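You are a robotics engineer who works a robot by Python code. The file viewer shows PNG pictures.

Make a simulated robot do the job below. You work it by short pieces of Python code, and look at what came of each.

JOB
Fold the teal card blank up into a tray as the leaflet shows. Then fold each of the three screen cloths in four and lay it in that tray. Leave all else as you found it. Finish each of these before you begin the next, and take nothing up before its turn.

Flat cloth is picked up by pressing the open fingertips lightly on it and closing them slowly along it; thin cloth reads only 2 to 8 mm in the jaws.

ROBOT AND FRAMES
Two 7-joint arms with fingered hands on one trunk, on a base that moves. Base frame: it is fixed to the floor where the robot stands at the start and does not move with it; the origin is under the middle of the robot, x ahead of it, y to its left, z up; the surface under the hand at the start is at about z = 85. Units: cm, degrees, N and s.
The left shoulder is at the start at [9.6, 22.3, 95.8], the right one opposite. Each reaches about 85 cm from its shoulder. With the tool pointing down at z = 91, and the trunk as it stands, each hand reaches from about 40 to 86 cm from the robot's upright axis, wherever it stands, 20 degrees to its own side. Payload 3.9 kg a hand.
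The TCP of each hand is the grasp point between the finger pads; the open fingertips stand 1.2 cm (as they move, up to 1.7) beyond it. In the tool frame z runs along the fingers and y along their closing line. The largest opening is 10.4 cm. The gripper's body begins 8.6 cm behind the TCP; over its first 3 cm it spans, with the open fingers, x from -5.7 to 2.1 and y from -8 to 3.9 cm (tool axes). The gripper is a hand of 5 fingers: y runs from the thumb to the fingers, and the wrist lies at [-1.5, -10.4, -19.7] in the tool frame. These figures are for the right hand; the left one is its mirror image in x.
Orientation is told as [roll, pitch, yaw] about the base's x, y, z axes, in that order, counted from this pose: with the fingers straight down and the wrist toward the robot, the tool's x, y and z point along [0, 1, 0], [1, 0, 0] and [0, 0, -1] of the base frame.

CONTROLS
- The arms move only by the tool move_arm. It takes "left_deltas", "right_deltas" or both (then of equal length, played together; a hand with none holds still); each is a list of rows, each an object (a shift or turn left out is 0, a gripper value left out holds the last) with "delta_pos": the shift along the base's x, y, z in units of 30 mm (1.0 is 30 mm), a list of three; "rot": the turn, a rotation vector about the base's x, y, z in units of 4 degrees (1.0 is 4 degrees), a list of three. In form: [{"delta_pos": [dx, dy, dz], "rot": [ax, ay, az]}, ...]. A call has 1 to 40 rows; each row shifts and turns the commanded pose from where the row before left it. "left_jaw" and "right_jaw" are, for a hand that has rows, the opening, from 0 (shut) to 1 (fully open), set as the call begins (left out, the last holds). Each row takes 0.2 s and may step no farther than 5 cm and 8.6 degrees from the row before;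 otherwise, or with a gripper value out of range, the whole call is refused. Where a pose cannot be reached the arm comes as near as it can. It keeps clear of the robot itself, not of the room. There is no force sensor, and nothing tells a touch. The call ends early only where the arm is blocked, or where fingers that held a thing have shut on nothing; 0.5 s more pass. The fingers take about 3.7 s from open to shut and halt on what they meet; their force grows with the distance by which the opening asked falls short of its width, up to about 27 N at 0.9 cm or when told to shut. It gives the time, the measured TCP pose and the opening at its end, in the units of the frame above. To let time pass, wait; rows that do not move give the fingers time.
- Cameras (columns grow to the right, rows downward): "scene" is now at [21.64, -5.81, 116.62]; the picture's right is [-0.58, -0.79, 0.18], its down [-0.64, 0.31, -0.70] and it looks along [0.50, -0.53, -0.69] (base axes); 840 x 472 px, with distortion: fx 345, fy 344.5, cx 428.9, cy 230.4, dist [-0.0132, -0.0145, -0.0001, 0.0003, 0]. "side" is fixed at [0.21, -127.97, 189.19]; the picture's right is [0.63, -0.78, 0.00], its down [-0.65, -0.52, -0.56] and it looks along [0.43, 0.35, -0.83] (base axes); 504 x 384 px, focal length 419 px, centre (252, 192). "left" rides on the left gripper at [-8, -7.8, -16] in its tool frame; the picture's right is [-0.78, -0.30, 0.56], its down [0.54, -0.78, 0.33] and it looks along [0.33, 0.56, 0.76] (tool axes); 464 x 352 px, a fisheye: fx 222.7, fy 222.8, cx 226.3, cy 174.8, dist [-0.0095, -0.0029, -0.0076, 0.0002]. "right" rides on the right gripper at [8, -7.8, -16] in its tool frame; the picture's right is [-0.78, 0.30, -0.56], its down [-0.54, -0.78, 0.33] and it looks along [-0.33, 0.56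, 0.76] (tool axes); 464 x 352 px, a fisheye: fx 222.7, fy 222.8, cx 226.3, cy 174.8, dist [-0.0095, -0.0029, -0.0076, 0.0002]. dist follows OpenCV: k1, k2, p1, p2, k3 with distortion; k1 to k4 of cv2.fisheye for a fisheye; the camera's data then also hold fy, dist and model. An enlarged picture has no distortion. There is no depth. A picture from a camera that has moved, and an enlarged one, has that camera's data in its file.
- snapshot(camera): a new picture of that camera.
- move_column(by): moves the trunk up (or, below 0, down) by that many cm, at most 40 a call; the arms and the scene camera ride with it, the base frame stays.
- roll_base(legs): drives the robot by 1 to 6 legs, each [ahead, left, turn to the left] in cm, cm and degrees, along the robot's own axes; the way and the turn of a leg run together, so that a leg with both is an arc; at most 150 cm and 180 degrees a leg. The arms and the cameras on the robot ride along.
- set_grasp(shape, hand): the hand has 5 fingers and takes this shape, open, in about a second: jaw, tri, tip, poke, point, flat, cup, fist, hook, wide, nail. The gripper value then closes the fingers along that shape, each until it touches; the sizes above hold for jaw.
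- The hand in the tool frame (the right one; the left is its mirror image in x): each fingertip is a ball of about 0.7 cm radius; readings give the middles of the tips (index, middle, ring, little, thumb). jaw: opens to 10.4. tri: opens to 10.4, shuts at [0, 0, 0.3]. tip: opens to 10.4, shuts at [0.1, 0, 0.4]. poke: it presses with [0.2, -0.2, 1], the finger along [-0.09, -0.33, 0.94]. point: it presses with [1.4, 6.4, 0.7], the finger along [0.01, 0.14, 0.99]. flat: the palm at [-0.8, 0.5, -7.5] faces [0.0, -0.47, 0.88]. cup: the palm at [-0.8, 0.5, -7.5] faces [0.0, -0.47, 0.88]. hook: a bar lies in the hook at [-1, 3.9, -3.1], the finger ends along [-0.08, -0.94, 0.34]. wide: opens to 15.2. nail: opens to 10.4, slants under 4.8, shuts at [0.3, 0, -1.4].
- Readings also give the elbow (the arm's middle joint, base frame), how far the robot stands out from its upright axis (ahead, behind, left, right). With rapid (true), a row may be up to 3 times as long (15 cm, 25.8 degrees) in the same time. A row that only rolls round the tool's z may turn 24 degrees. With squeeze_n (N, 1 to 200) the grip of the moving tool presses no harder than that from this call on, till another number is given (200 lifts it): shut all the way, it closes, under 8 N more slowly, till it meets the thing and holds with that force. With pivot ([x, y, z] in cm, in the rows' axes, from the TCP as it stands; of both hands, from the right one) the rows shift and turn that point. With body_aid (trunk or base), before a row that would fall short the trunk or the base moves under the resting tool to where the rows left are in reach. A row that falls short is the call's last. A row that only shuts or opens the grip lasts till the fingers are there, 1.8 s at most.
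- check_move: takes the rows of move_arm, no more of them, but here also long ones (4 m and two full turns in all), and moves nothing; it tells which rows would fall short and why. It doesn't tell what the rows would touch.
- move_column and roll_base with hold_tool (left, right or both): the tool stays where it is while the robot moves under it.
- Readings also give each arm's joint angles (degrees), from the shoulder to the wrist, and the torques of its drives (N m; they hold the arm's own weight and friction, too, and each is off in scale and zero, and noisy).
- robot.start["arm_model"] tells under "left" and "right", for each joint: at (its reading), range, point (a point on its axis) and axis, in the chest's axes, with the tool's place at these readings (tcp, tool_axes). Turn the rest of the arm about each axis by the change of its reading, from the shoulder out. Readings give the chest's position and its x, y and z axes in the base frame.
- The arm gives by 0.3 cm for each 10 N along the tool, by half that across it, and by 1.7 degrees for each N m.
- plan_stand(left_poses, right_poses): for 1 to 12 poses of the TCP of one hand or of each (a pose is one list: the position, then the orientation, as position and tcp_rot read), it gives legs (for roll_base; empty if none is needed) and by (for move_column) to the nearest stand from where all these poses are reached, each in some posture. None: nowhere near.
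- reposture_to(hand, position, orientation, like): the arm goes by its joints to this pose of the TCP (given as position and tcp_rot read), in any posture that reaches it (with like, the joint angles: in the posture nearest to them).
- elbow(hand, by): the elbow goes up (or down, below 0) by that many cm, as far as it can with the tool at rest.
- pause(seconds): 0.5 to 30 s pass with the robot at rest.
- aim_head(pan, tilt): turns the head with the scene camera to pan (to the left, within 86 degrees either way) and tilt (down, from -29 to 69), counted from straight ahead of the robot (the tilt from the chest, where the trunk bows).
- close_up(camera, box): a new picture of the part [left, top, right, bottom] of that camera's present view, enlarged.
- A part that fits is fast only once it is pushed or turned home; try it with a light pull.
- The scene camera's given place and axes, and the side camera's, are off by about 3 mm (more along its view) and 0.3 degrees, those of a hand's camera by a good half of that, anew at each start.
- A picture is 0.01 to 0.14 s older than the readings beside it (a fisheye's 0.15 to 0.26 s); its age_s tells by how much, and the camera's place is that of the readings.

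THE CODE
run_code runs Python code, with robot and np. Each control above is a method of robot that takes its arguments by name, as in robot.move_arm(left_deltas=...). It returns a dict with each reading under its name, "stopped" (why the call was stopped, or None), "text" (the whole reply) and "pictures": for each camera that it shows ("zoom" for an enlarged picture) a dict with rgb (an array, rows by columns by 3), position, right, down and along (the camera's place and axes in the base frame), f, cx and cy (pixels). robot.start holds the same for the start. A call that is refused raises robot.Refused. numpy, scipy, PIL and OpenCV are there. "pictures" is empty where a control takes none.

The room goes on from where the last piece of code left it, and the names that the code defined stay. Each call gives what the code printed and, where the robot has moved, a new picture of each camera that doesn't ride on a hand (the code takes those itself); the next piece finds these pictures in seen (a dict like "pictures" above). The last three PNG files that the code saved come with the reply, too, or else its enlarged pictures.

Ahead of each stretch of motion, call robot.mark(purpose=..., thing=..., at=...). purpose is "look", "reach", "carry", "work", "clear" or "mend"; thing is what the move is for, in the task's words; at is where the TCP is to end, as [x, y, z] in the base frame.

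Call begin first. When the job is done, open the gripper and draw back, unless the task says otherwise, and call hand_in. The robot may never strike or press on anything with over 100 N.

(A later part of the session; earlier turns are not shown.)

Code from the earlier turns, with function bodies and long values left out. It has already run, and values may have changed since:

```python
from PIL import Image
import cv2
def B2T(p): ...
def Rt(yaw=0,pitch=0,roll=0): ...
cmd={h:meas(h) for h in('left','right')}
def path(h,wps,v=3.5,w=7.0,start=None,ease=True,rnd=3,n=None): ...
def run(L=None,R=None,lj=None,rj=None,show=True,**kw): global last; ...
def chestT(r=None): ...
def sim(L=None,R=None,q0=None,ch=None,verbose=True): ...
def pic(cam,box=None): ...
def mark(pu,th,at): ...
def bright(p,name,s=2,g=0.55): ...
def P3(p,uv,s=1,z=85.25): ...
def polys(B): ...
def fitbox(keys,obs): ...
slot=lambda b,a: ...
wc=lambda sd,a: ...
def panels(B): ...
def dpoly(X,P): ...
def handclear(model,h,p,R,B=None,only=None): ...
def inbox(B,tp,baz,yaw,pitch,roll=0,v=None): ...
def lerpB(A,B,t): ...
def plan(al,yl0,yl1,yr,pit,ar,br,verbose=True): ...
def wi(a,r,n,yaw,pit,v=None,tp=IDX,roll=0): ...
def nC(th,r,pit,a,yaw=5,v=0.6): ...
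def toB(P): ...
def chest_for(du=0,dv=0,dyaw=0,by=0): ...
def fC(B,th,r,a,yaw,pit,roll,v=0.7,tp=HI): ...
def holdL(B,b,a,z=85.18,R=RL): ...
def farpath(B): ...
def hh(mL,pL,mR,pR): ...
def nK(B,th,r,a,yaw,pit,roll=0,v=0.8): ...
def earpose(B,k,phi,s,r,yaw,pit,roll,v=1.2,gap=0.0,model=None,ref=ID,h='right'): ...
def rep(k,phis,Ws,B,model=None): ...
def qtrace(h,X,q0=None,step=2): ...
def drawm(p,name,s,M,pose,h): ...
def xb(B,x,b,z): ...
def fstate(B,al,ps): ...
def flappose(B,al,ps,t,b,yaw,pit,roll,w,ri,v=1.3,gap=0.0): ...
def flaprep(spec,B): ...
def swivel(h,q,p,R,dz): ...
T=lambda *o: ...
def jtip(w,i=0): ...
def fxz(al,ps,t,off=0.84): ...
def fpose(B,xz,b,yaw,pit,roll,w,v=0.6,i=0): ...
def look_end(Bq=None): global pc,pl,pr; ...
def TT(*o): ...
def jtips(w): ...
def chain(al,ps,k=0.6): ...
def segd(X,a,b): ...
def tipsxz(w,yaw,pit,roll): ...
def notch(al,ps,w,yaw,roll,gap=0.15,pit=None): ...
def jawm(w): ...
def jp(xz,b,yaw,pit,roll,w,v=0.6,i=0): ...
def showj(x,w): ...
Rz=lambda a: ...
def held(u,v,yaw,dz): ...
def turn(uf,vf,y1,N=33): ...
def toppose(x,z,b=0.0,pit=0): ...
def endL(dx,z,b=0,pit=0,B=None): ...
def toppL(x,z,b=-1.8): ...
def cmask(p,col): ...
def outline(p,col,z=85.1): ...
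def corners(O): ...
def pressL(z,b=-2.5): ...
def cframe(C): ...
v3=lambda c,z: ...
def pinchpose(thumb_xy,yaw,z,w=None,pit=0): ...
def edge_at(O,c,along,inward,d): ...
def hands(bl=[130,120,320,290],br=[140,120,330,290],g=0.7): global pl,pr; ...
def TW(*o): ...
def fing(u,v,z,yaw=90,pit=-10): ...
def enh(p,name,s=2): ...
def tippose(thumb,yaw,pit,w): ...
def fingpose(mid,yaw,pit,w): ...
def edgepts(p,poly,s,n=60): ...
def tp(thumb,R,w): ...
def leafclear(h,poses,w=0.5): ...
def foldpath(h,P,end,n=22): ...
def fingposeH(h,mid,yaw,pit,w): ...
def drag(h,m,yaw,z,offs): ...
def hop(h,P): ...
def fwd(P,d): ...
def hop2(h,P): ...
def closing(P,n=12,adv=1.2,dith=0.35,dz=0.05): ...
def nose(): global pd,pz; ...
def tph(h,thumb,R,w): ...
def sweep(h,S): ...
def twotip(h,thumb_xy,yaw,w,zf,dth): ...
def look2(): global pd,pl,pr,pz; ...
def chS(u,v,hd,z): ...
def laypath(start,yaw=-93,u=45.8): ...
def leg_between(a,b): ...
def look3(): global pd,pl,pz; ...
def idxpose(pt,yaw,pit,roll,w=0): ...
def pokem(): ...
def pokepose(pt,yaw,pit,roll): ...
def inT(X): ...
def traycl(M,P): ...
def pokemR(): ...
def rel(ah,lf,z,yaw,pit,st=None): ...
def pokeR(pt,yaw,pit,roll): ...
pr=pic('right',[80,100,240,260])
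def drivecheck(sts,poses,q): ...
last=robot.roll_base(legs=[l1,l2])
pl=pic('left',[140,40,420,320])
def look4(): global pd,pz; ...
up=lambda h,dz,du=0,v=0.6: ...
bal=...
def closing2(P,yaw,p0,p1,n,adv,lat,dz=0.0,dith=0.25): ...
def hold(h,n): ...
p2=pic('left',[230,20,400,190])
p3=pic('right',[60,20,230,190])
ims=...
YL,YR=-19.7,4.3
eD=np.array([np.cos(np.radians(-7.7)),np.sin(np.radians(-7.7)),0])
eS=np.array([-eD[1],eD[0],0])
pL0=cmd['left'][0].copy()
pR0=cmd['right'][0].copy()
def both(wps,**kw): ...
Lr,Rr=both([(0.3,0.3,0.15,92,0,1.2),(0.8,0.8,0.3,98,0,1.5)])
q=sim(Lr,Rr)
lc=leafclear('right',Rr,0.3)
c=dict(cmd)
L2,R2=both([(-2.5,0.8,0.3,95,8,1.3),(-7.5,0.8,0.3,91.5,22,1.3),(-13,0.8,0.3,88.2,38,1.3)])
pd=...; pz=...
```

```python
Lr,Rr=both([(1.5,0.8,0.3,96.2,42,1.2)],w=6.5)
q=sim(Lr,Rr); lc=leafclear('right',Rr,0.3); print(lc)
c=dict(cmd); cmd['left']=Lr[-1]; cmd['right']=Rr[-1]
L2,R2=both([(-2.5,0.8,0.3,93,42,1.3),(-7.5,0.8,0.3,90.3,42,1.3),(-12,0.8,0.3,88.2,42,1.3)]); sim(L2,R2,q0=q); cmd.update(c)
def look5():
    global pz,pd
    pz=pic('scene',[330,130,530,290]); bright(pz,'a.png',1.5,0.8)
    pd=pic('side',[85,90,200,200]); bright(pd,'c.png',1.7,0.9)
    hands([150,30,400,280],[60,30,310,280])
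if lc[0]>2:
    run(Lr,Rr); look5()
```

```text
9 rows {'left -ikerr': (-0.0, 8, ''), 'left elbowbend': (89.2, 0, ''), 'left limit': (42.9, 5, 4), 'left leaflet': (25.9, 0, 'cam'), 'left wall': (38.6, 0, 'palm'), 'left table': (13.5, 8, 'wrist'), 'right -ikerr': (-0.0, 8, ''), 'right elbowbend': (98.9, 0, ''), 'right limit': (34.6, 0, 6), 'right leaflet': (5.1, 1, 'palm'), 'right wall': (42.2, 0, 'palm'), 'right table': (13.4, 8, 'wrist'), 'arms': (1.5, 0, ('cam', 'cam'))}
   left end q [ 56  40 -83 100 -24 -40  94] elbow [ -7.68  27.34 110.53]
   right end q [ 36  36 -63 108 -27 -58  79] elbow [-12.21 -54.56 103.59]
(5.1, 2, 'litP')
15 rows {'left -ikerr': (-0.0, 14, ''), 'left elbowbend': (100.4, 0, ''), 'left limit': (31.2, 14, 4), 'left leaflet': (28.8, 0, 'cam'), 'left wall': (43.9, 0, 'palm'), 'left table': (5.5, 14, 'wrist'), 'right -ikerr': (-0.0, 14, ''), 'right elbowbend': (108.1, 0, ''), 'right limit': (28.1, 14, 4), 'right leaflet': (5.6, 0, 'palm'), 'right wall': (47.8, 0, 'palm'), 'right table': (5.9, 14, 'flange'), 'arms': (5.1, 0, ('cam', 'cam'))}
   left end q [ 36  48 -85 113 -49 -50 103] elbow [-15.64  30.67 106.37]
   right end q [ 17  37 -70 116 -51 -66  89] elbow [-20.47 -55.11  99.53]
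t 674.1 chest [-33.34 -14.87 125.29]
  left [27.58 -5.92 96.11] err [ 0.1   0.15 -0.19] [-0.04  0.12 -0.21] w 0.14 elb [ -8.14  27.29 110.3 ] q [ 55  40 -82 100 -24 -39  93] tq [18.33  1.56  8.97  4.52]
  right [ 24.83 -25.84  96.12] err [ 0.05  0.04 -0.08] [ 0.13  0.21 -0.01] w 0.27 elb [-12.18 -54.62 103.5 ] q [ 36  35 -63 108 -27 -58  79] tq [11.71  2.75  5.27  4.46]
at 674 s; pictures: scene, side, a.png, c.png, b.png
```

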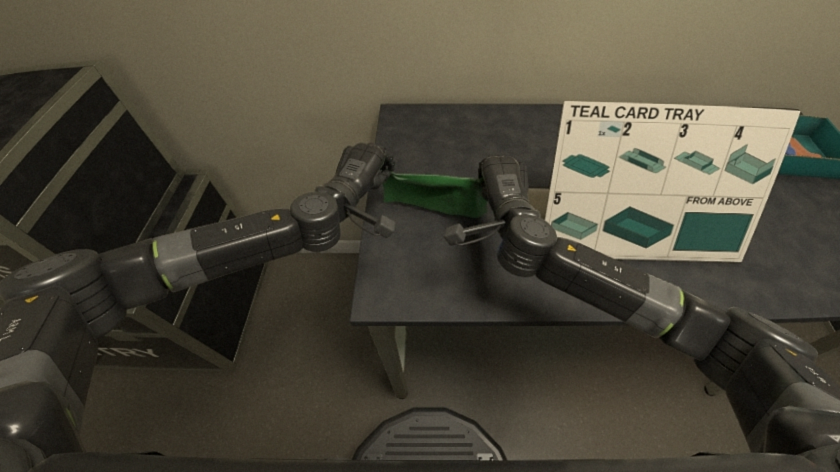

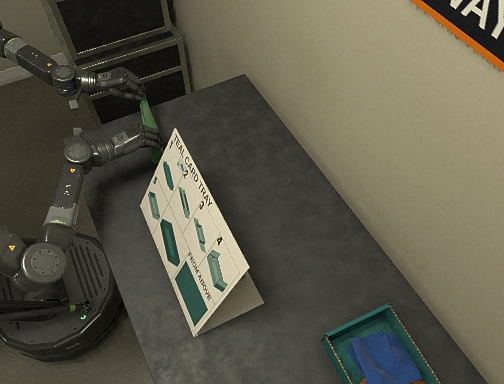

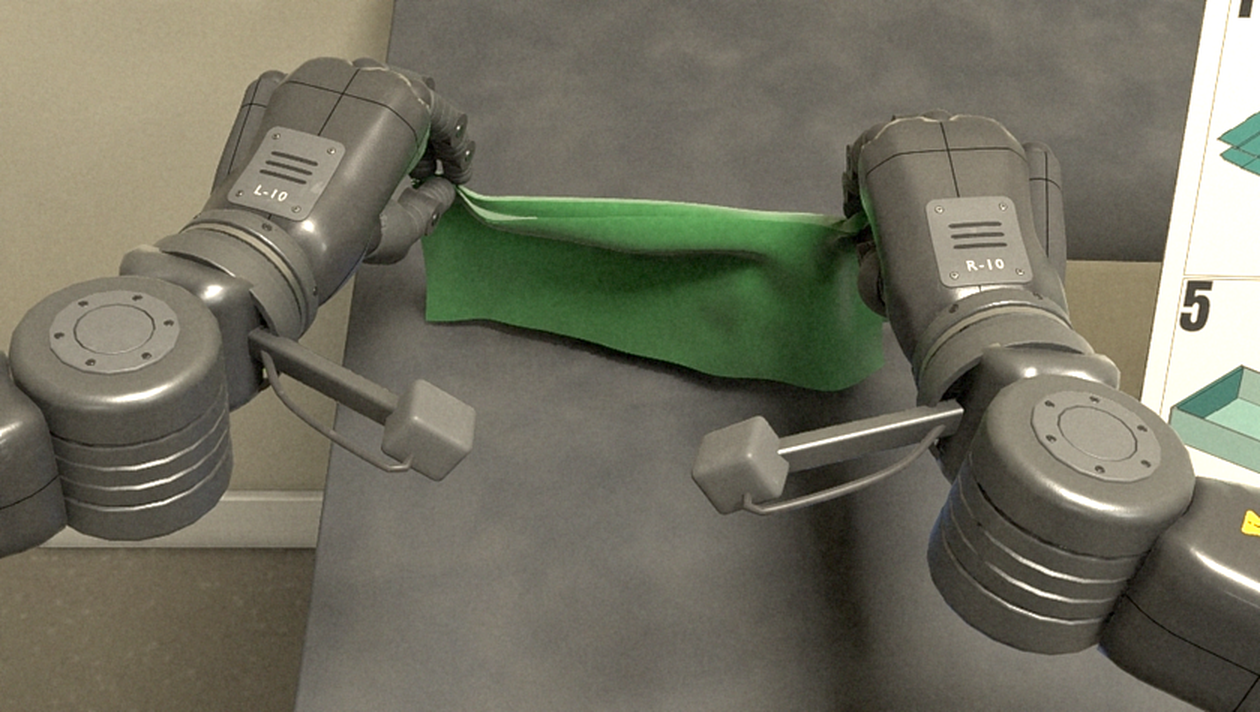

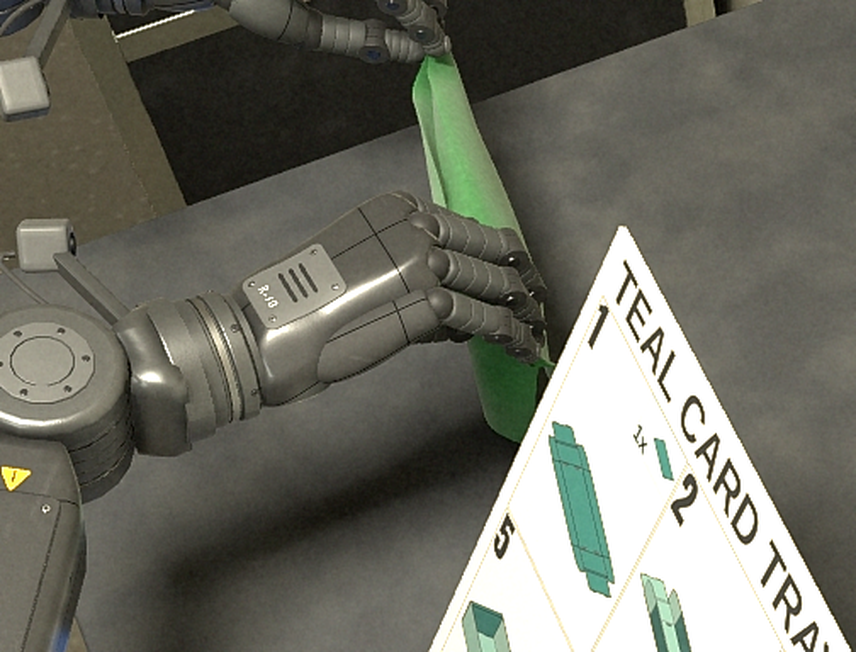

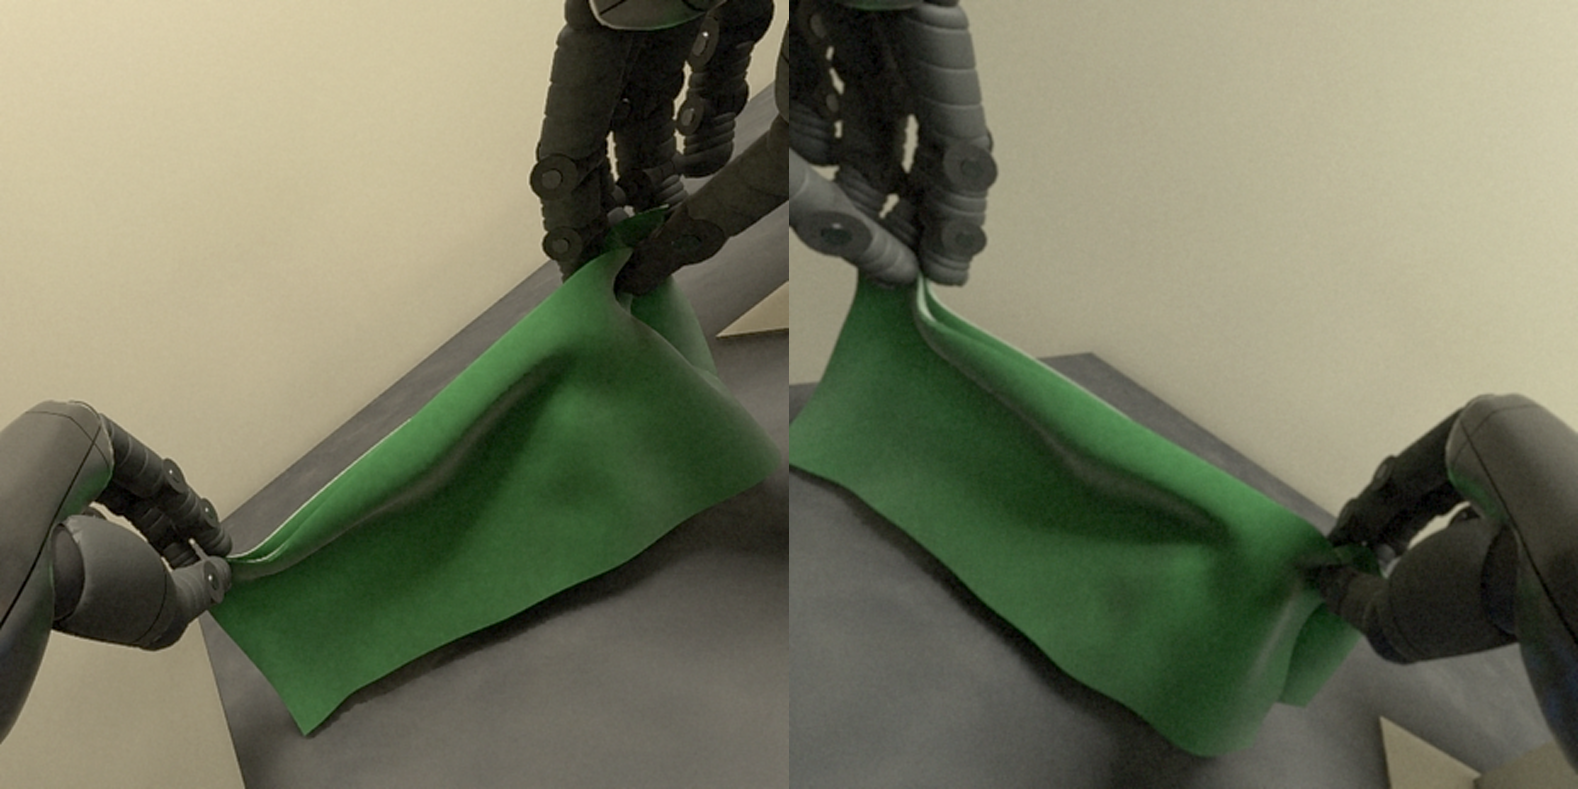

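```python
Lr,Rr=both([(-0.8,0.8,0.3,94.2,42,1.0),(-6.8,0.8,0.3,90.6,42,1.3),(-12,0.8,0.3,88.0,42,1.2)])
mark('work','green screen cloth',Rr[-1][0])
run(Lr,Rr)
pz=pic('scene',[340,170,530,310]); bright(pz,'a.png',1.5,0.8)
pd=pic('side',[85,100,200,210]); bright(pd,'c.png',1.7,0.9)
hands([150,30,400,280],[60,30,310,280])
```

```text
t 678.6 chest [-33.5  -14.84 125.27]
  left [14.25 -4.14 88.04] err [ 0.15  0.12 -0.06] [ 0.03  0.09 -0.14] w 0.14 elb [-16.33  30.44 106.1 ] q [ 34  48 -83 112 -49 -48 103] tq [12.97  2.58  7.22  6.4 ]
  right [ 11.49 -23.94  87.95] err [ 0.08  0.13 -0.05] [ 0.06  0.2  -0.07] w 0.27 elb [-20.35 -55.07  99.3 ] q [ 18  36 -70 115 -51 -66  89] tq [7.82 2.02 3.54 5.23]
at 679 s; pictures: scene, side, a.png, c.png, b.png
```

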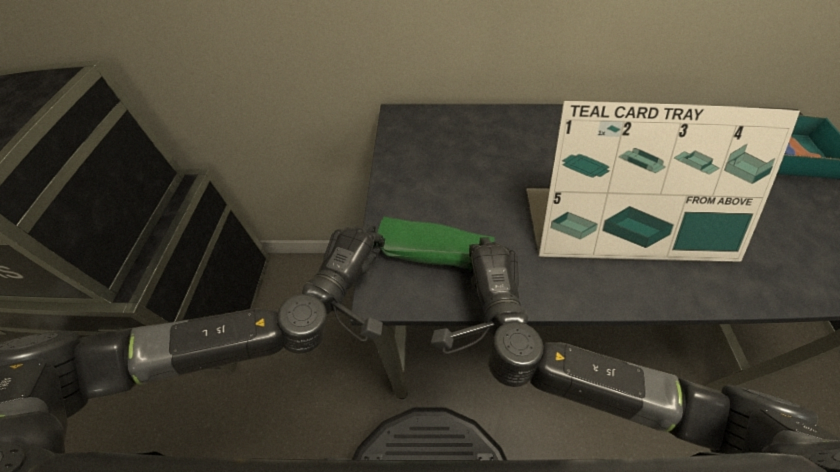

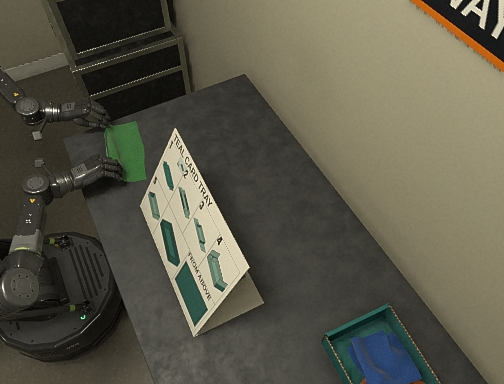

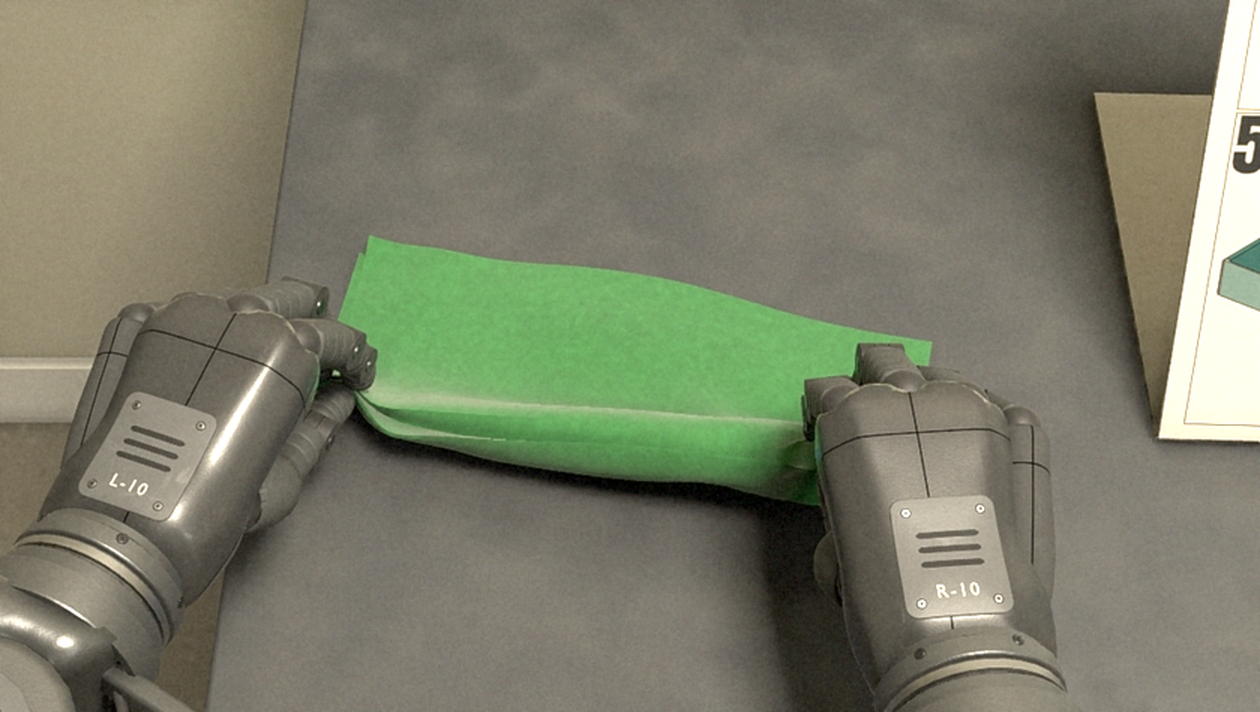

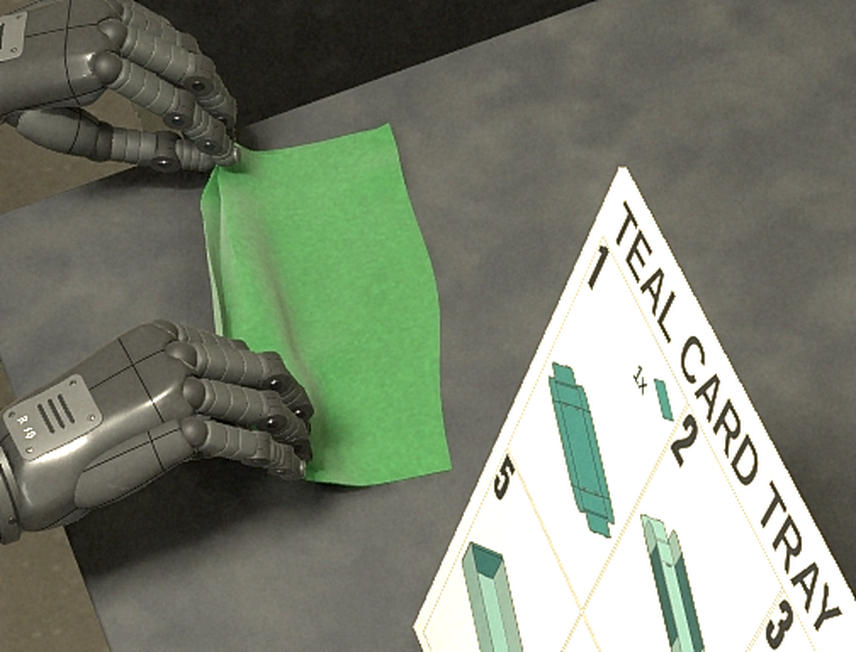

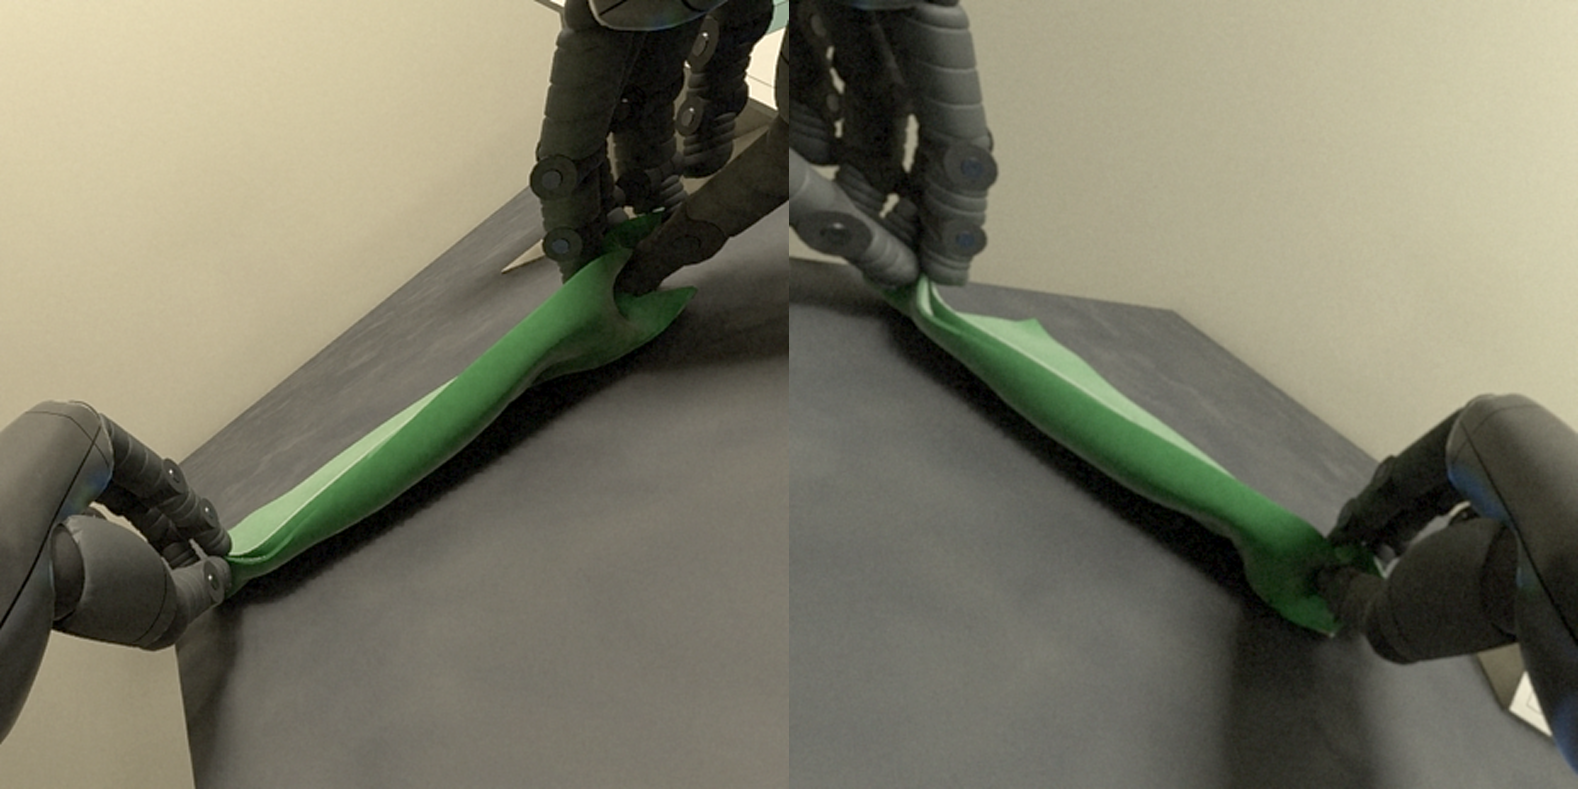

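```python
print('flap tip',TW((pl,(693,290),1.7),(pr,(1335-789,634),1.7)))
print('upper FR',P3(pd,(452,469),1.7,85.1),'upper FL',P3(pz,(370,236),1.5,85.1),'lower L',P3(pz,(359,254),1.5,85.05))
p2=pic('left',[300,70,400,160]); p3=pic('right',[180,170,280,260])
ims=[cv2.resize((np.clip(np.asarray(p['rgb'])/255*2,0,1)**0.55*255).astype(np.uint8),None,fx=1.7,fy=1.7,interpolation=cv2.INTER_CUBIC) for p in (p2,p3)]
Image.fromarray(np.hstack(ims)).save('c.png')
```

```text
flap tip (array([ 11.06, -25.1 ,  85.52]), array([0.14, 0.14]))
upper FR [ 18.65 -28.59  85.1 ] upper FL [24.25 -4.39 85.1 ] lower L [23.27 -3.98 85.05]
at 679 s; pictures: c.png
```

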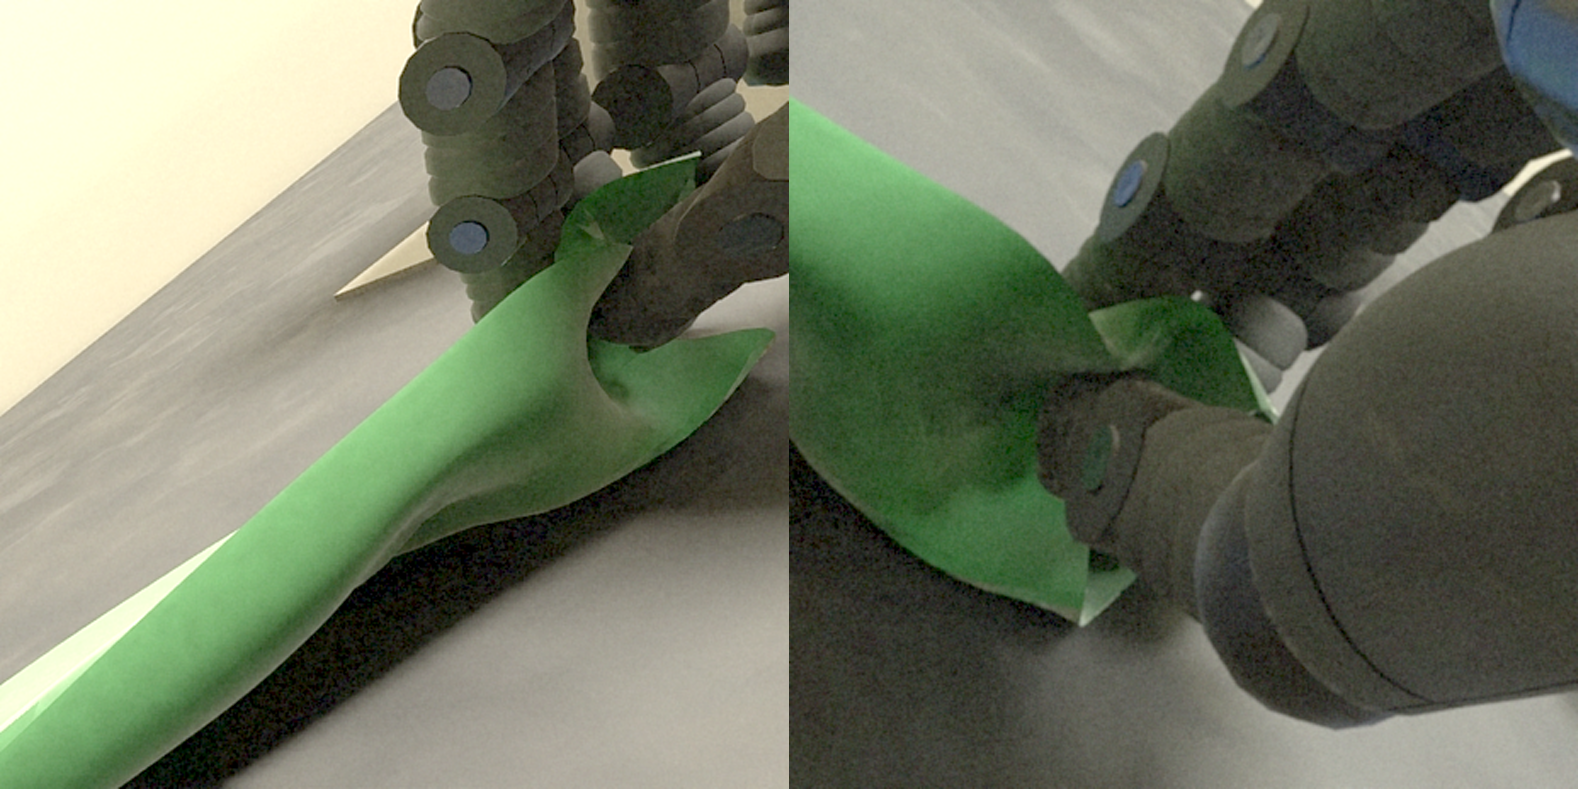

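```python
Lr,Rr=both([(-12.4,0.8,0.3,88.6,36,0.25),(-16.5,0.8,0.5,88.9,24,0.8),(-18,0.8,1.5,92,12,1.4)],w=4)
L2=path('left',[((9,8,97),Rt(-15,8),2.5)],start=Lr[-1]); R2=path('right',[((7,-29,96),Rt(25,4),2.0)],start=Rr[-1],n=len(L2))
Lr=Lr+L2[1:]; Rr=Rr+R2[1:]
sim(Lr,Rr); print(leafclear('right',Rr,2.6))
mark('clear','green screen cloth',Rr[-1][0])
run(Lr,Rr,lj=2.6/10.4,rj=2.6/10.4)
pz=pic('scene',[355,195,515,295]); bright(pz,'a.png',1.6,0.8)
pd=pic('side',[85,105,170,195]); bright(pd,'c.png',1.8,0.9)
hands([200,30,450,280],[40,30,290,280])
```

```text
20 rows {'left -ikerr': (-0.0, 19, ''), 'left elbowbend': (112.6, 0, ''), 'left limit': (10.6, 17, 4), 'left leaflet': (33.1, 3, 'palm'), 'left wall': (56.7, 2, 'palm'), 'left table': (5.6, 0, 'wrist'), 'right -ikerr': (-0.0, 19, ''), 'right elbowbend': (115.7, 0, ''), 'right limit': (8.0, 15, 4), 'right leaflet': (12.1, 0, 'palm'), 'right wall': (58.4, 19, 'palm'), 'right table': (5.9, 0, 'palm'), 'arms': (4.4, 8, ('cam', 'cam'))}
   left end q [ 64  72 -84 133  31 -55  63] elbow [-18.95  38.28 120.03]
   right end q [ 37  54 -54 134  34 -72  45] elbow [-15.94 -62.26 109.57]
(8.4, 0, 'litT')
t 683.0 chest [-33.48 -14.83 125.24]
  left [ 9.22  8.14 96.89] err [ 0.22  0.14 -0.11] [-0.36 -0.21 -0.28] w 2.69 elb [-19.21  38.23 120.4 ] q [ 65  73 -85 133  32 -53  62] tq [11.26  3.16  8.1   3.03]
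  right [  7.11 -28.95  96.01] err [0.11 0.05 0.01] [-0.08  0.18  0.06] w 2.64 elb [-15.55 -62.27 109.2 ] q [ 37  53 -54 134  34 -73  44] tq [8.93 4.62 5.17 3.25]
at 683 s; pictures: scene, side, a.png, c.png, b.png
```

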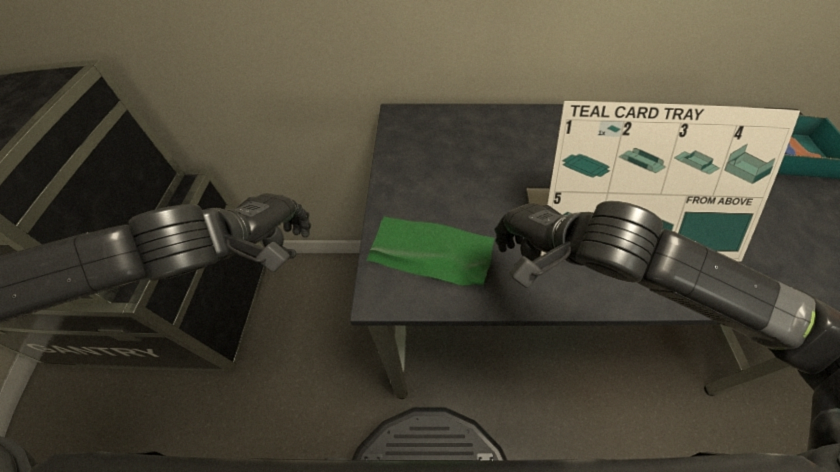

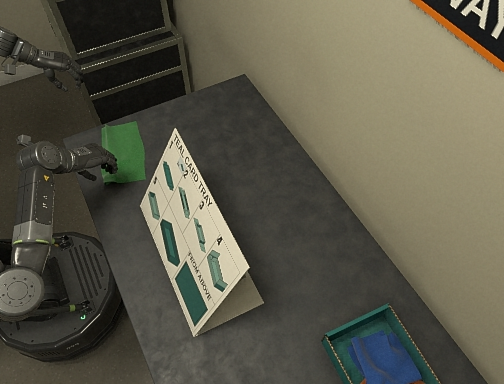

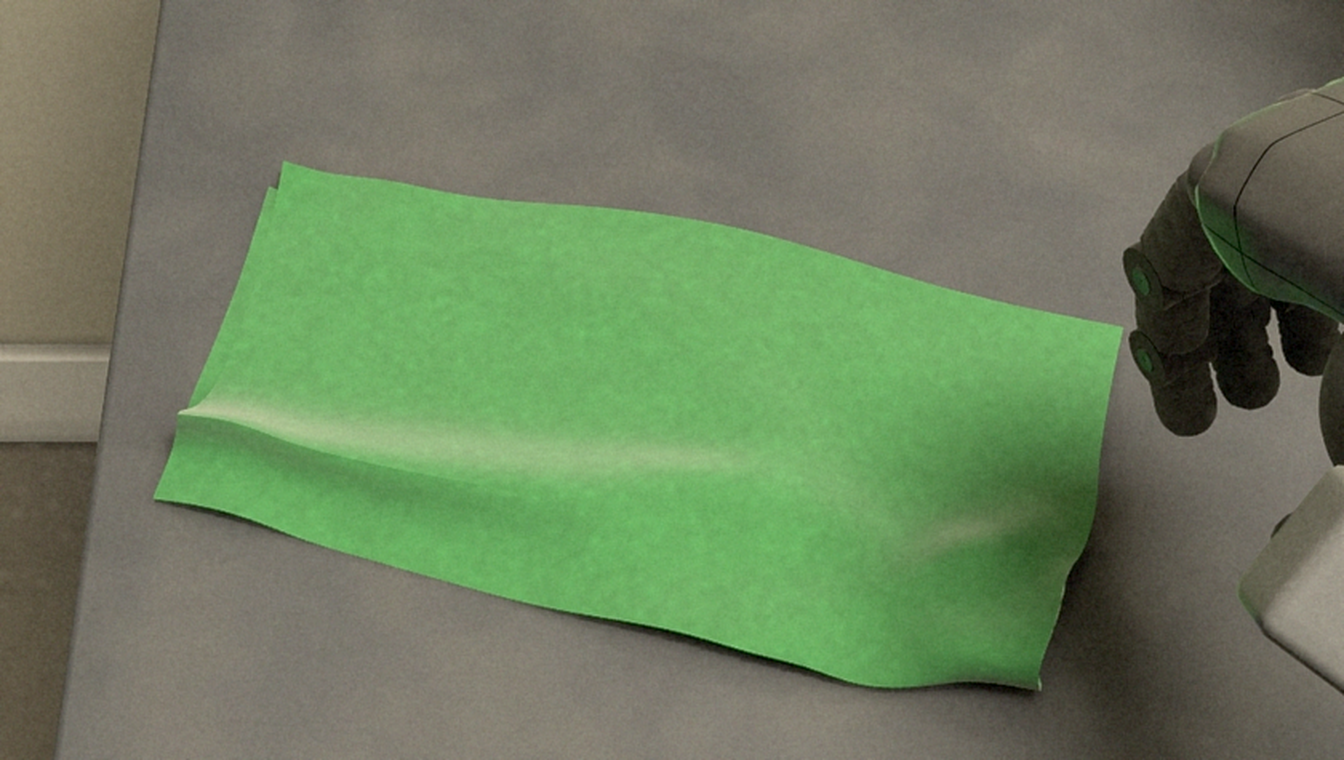

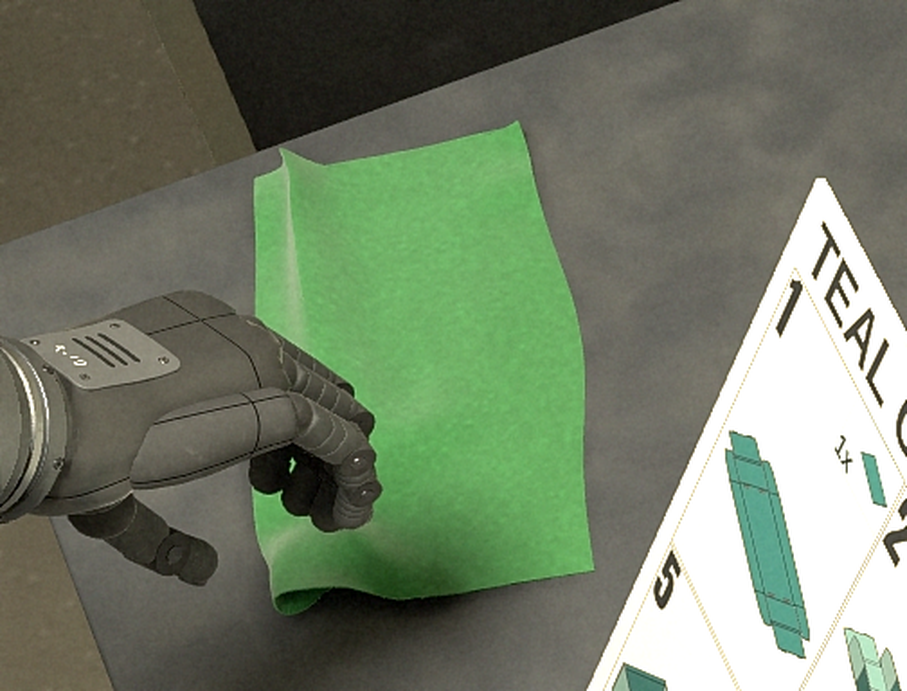

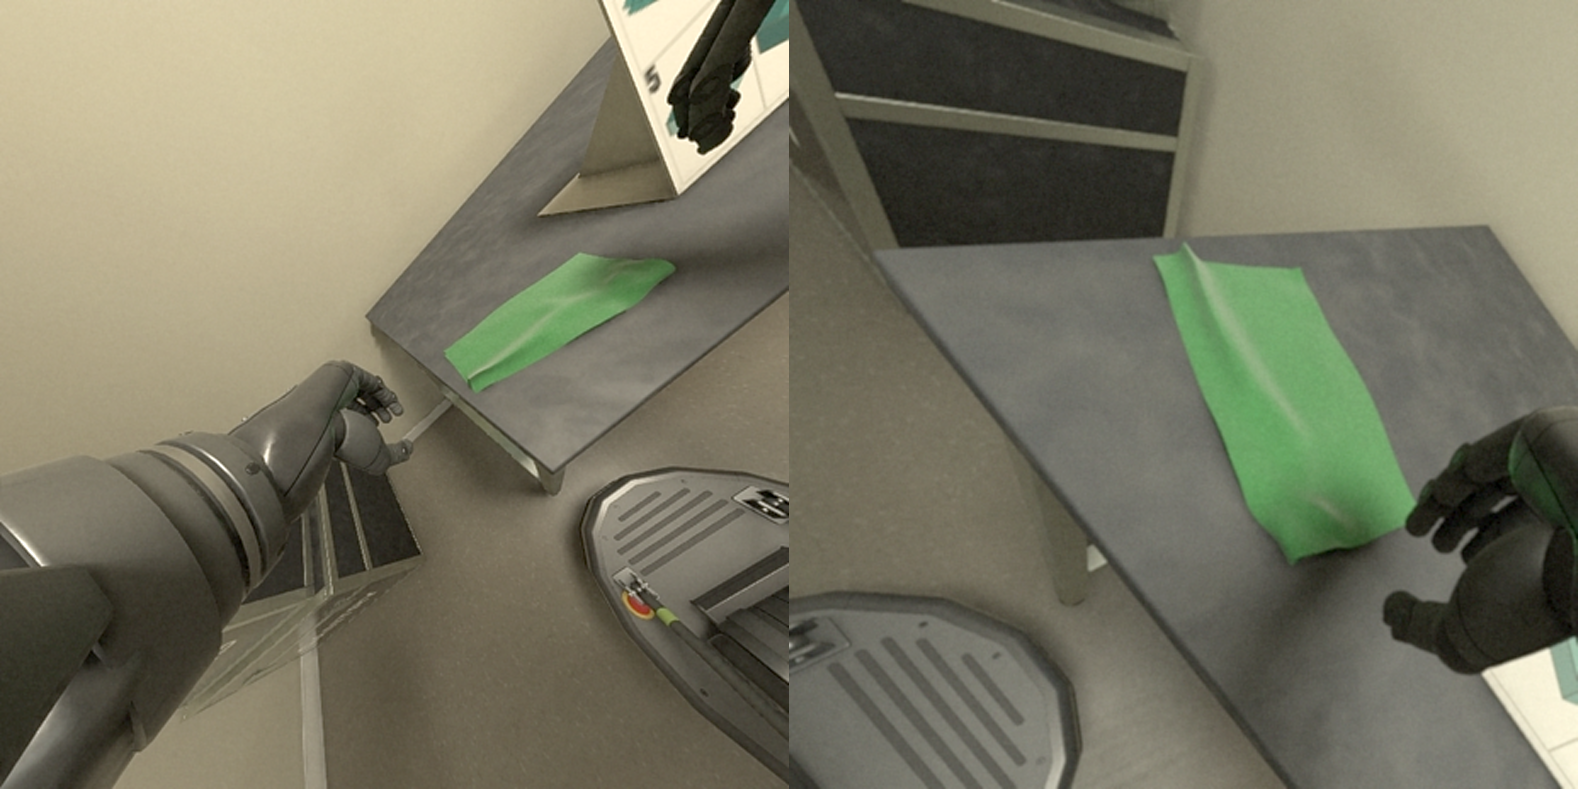

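```python
K={}
for n,uv,z in [('upFL',(284,161),85.2),('loFL',(269,187),85.05),('upFR',(1123,327),85.1),('noseL',(153,498),85.3),('noseR',(1041,689),85.9),('nose mid',(590,615),85.3),('far mid',(700,220),85.1),('midL',(228,310),85.05),('midR',(1097,490),85.1),('nose 3/4',(870,685),85.3)]:
    K[n]=P3(pz,uv,1.6,z); print(n,np.round(K[n],1))
for a,b in [('noseL','noseR'),('upFL','upFR'),('midL','midR')]:
    d=K[b]-K[a]; print(a,b,round(np.degrees(np.arctan2(d[1],d[0])),1),round(np.linalg.norm(d),1),(K[a]+K[b])/2)
for a,b in [('noseL','upFL'),('noseR','upFR'),('nose mid','far mid')]:
    d=K[b]-K[a]; print(a,b,round(np.degrees(np.arctan2(d[1],d[0])),1),round(np.linalg.norm(d),1))
p3=pic('side',[100,165,150,195]); bright(p3,'c.png',2,0.7)
p2=pic('right',[170,170,250,230]); bright(p2,'b.png',2.4,0.6)
```

```text
upFL [24.2 -4.4 85.2]
loFL [23.3 -4.  85. ]
upFR [ 18.3 -28.6  85.1]
noseL [12.5 -1.8 85.3]
noseR [  6.5 -25.2  85.9]
nose mid [  9.  -13.7  85.3]
far mid [ 22.1 -16.7  85.1]
midL [18.9 -3.2 85. ]
midR [ 12.9 -27.3  85.1]
nose 3/4 [  7.  -20.9  85.3]
noseL noseR -104.3 24.1 [  9.52 -13.49  85.6 ]
upFL upFR -103.6 24.9 [ 21.26 -16.52  85.15]
midL midR -103.9 24.9 [ 15.92 -15.28  85.07]
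noseL upFL -12.4 12.0
noseR upFR -16.5 12.3
nose mid far mid -13.1 13.5
at 683 s; pictures: c.png, b.png
```

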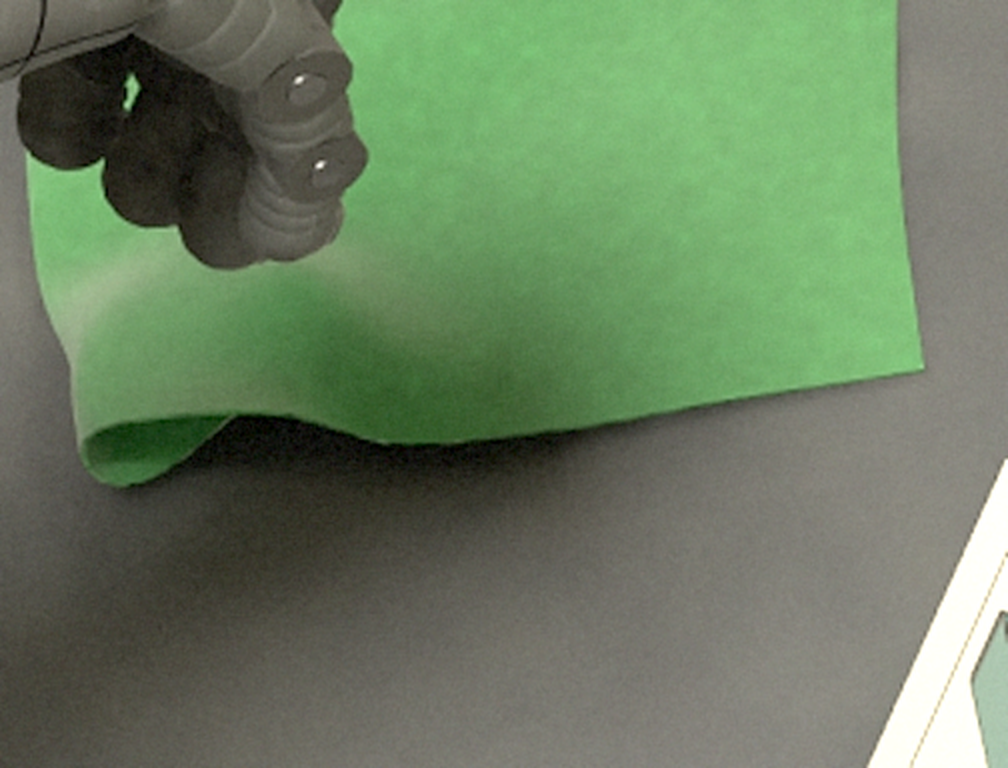

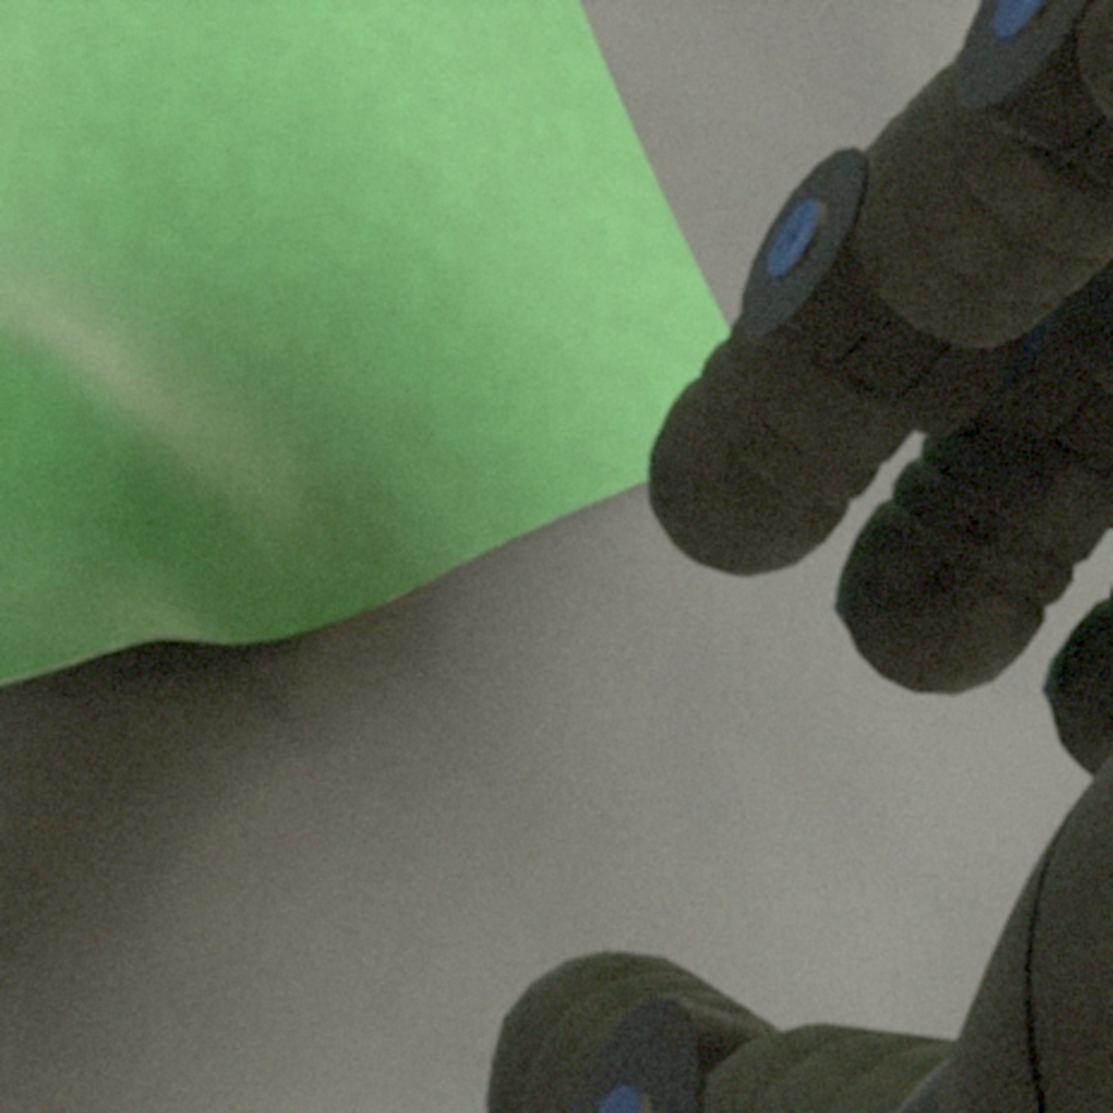

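```python
YG=76.2; cG=np.array([15.9,-15.25])
PG=(v3(cG,85.62),Rt(YG,-0.2))
Rr=path('right',[(v3(cG+[-0.6,-2.2],92),Rt(YG-6,1)),(v3(cG,88.2),PG[1],1.6),(PG[0],PG[1],0.6)])
q=sim(None,Rr); print(leafclear('right',Rr,6.2))
c=dict(cmd); cmd['right']=Rr[-1]
x,y,h=last['robot x, y, heading']; b=B2T([x,y,0]); h0=h+23.06
R2=path('right',[(PG[0]+[0,0,12],PG[1]),((11,-24,106),Rt(80,0))]); L2=path('left',[rel(47,21,120.5,-25,15)])
q2=sim(L2,R2,q0=q); TR=R2[-1]; TL=L2[-1]
cp,C_=chestT()
for st in [(-15,-102,10),(-14,-100,20),(-13,-98,25),(-16,-105,15)]:
    ch=chS(*st,125.2); Q=ch[1]@C_.T
    cmd['left']=(Q@(TL[0]-cp)+ch[0],Q@TL[1]); cmd['right']=(Q@(TR[0]-cp)+ch[0],Q@TR[1])
    print(st,np.round(cmd['left'][0]),np.round(cmd['right'][0]),'leg',round(np.hypot(st[0]-4,st[1]+125.6),1))
    R3=path('right',[((40,-127,107),Rt(87,0)),((44.8,-132,101),Rt(87,-5)),((45,-130,97.8),Rt(87,-10)),((45.5,-124,96),Rt(87,-25)),((45.8,-115,93.3),Rt(87,-46)),((46,-109.5,90.3),Rt(87,-44))])
    sim([cmd['left']],R3,q0=q2,ch=ch)
cmd.update(c)
```

```text
16 rows {'right -ikerr': (-0.0, 15, ''), 'right elbowbend': (82.8, 15, ''), 'right limit': (11.6, 0, 4), 'right leaflet': (8.4, 15, 'wrist'), 'right wall': (47.3, 11, 'palm'), 'right table': (7.4, 15, 'palm'), 'arms': (21.2, 9, ('cam', 'cam'))}
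   right end q [ 52  24 -68  83  73 -56 -29] elbow [ -4.88 -48.61 107.06]
(8.4, 0, 'litT')
10 rows {'left -ikerr': (-0.0, 9, ''), 'left elbowbend': (119.2, 9, ''), 'left limit': (10.5, 0, 4), 'left leaflet': (44.9, 0, 'palm'), 'left wall': (50.8, 9, 'palm'), 'right -ikerr': (-0.0, 9, ''), 'right elbowbend': (84.1, 0, ''), 'right limit': (35.7, 9, 4), 'right leaflet': (8.8, 0, 'wrist'), 'right wall': (47.3, 0, 'palm'), 'right table': (8.5, 0, 'palm'), 'arms': (21.2, 3, ('palm', 'palm'))}
   left end q [ 93  66 -70 119  76 -64  33] elbow [-14.62  36.86 126.58]
   right end q [ 65  43 -56 108  90 -76 -21] elbow [ -6.06 -57.76 115.71]
(-15, -102, 10) [ 28. -73. 120.] [  28. -104.  106.] leg 30.3
21 rows {'left -ikerr': (-0.0, 20, ''), 'left elbowbend': (119.2, 0, ''), 'left limit': (24.8, 20, 4), 'left leaflet': (15.8, 0, 'palm'), 'left wall': (40.1, 20, 'palm'), 'left table': (39.1, 0, 'fore'), 'right -ikerr': (-0.0, 20, ''), 'right elbowbend': (14.5, 20, ''), 'right limit': (12.5, 20, 4), 'right leaflet': (22.8, 20, 'cam'), 'right wall': (15.7, 20, 'wrist'), 'right table': (9.3, 20, 'palm'), 'arms': (30.7, 0, ('palm', 'palm'))}
   left end q [ 93  66 -70 119  76 -64  33] elbow [ -7.8  -48.65 126.54]
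   right end q [ 76  -3 -77  14  67 -83 -59] elbow [  20.46 -115.06  117.74]
(-14, -100, 20) [ 23. -64. 120.] [ 28. -95. 106.] leg 31.3
23 rows {'left -ikerr': (-0.0, 22, ''), 'left elbowbend': (119.2, 0, ''), 'left limit': (24.8, 22, 4), 'left leaflet': (17.1, 22, 'palm'), 'left wall': (45.3, 0, 'palm'), 'left table': (41.7, 22, 'fore'), 'right -ikerr': (-0.0, 22, ''), 'right elbowbend': (55.3, 22, ''), 'right limit': (21.4, 19, 6), 'right leaflet': (13.9, 0, 'palm'), 'right wall': (15.7, 22, 'wrist'), 'right table': (9.3, 22, 'palm'), 'arms': (30.8, 0, ('palm', 'palm'))}
   left end q [ 93  66 -70 119  76 -64  33] elbow [-16.18 -46.21 126.54]
   right end q [ 68  27 -71  55  64 -91 -41] elbow [  25.38 -123.59  114.63]
(-13, -98, 25) [ 21. -59. 120.] [ 29. -89. 106.] leg 32.4
24 rows {'left -ikerr': (-0.0, 23, ''), 'left elbowbend': (119.2, 0, ''), 'left limit': (24.8, 23, 4), 'left leaflet': (18.1, 0, 'palm'), 'left wall': (47.9, 23, 'palm'), 'left table': (42.0, 0, 'palm'), 'right -ikerr': (-0.0, 23, ''), 'right elbowbend': (68.7, 23, ''), 'right limit': (20.1, 21, 6), 'right leaflet': (8.6, 0, 'palm'), 'right wall': (15.7, 23, 'wrist'), 'right table': (9.3, 23, 'palm'), 'arms': (30.9, 0, ('palm', 'palm'))}
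   left end q [ 93  66 -70 119  76 -64  33] elbow [-19.86 -44.61 126.54]
   right end q [ 62  39 -66  69  64 -93 -37] elbow [  27.03 -125.38  113.72]
(-16, -105, 15) [ 24. -73. 120.] [  27. -104.  106.] leg 28.7
21 rows {'left -ikerr': (-0.0, 20, ''), 'left elbowbend': (119.2, 0, ''), 'left limit': (24.8, 20, 4), 'left leaflet': (16.7, 20, 'palm'), 'left wall': (44.1, 20, 'palm'), 'left table': (40.4, 20, 'fore'), 'right -ikerr': (-0.0, 20, ''), 'right elbowbend': (12.3, 20, ''), 'right limit': (10.3, 20, 4), 'right leaflet': (22.3, 0, 'palm'), 'right wall': (15.7, 20, 'wrist'), 'right table': (9.3, 20, 'palm'), 'arms': (30.8, 0, ('palm', 'palm'))}
   left end q [ 93  66 -70 119  76 -64  33] elbow [-13.48 -51.23 126.54]
   right end q [ 76  -1 -76  12  67 -83 -58] elbow [  20.78 -115.69  117.88]
at 683 s; pictures: none, as the robot has not moved
```

```python
cG=np.array([16.0,-15.25]); PG=(v3(cG,85.61),Rt(YG,-0.15))
Rr=path('right',[(v3(cG+[-0.6,-2.2],92),Rt(YG-6,1)),(v3(cG,88.2),PG[1],1.6),(PG[0],PG[1],0.6)])
mark('reach','green screen cloth',PG[0])
run(None,Rr,rj=6.2/10.4)
bal()
def look6():
    global pz,pd,pl,pr
    pz=pic('scene',[355,185,515,295]); bright(pz,'a.png',1.4,0.7)
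    pd=pic('side',[85,105,170,195]); bright(pd,'c.png',1.6,0.8)
    hands([300,130,440,270],[110,110,350,350])
look6()
```

```text
t 686.5 chest [-33.53 -14.75 125.25]
  left [ 9.15  8.19 96.86] err [ 0.15  0.19 -0.14] [-0.36 -0.21 -0.28] w 2.69 elb [-19.17  38.14 120.4 ] q [ 64  73 -85 133  31 -53  62] tq [11.75  3.4   8.38  3.54]
  right [ 16.2  -14.98  86.15] err [0.2  0.27 0.54] [ 0.17 -0.35 -0.14] w 6.27 elb [ -4.77 -48.55 106.8 ] q [ 52  24 -67  83  72 -57 -29] tq [10.74  1.83  2.18  1.39]
left z [96.81 96.8  96.29] delta -0.51 tool z [0.35, 0.36, -0.04, -1.21, 0.27] y [2.0, 2.12, 2.1, 2.25, -2.09]
right z [85.74 85.71 85.88] delta 0.17 tool z [0.41, 0.45, 0.01, -1.18, 0.26] y [3.83, 3.76, 3.82, 4.05, -4.03]
at 687 s; pictures: scene, side, a.png, c.png, b.png
```

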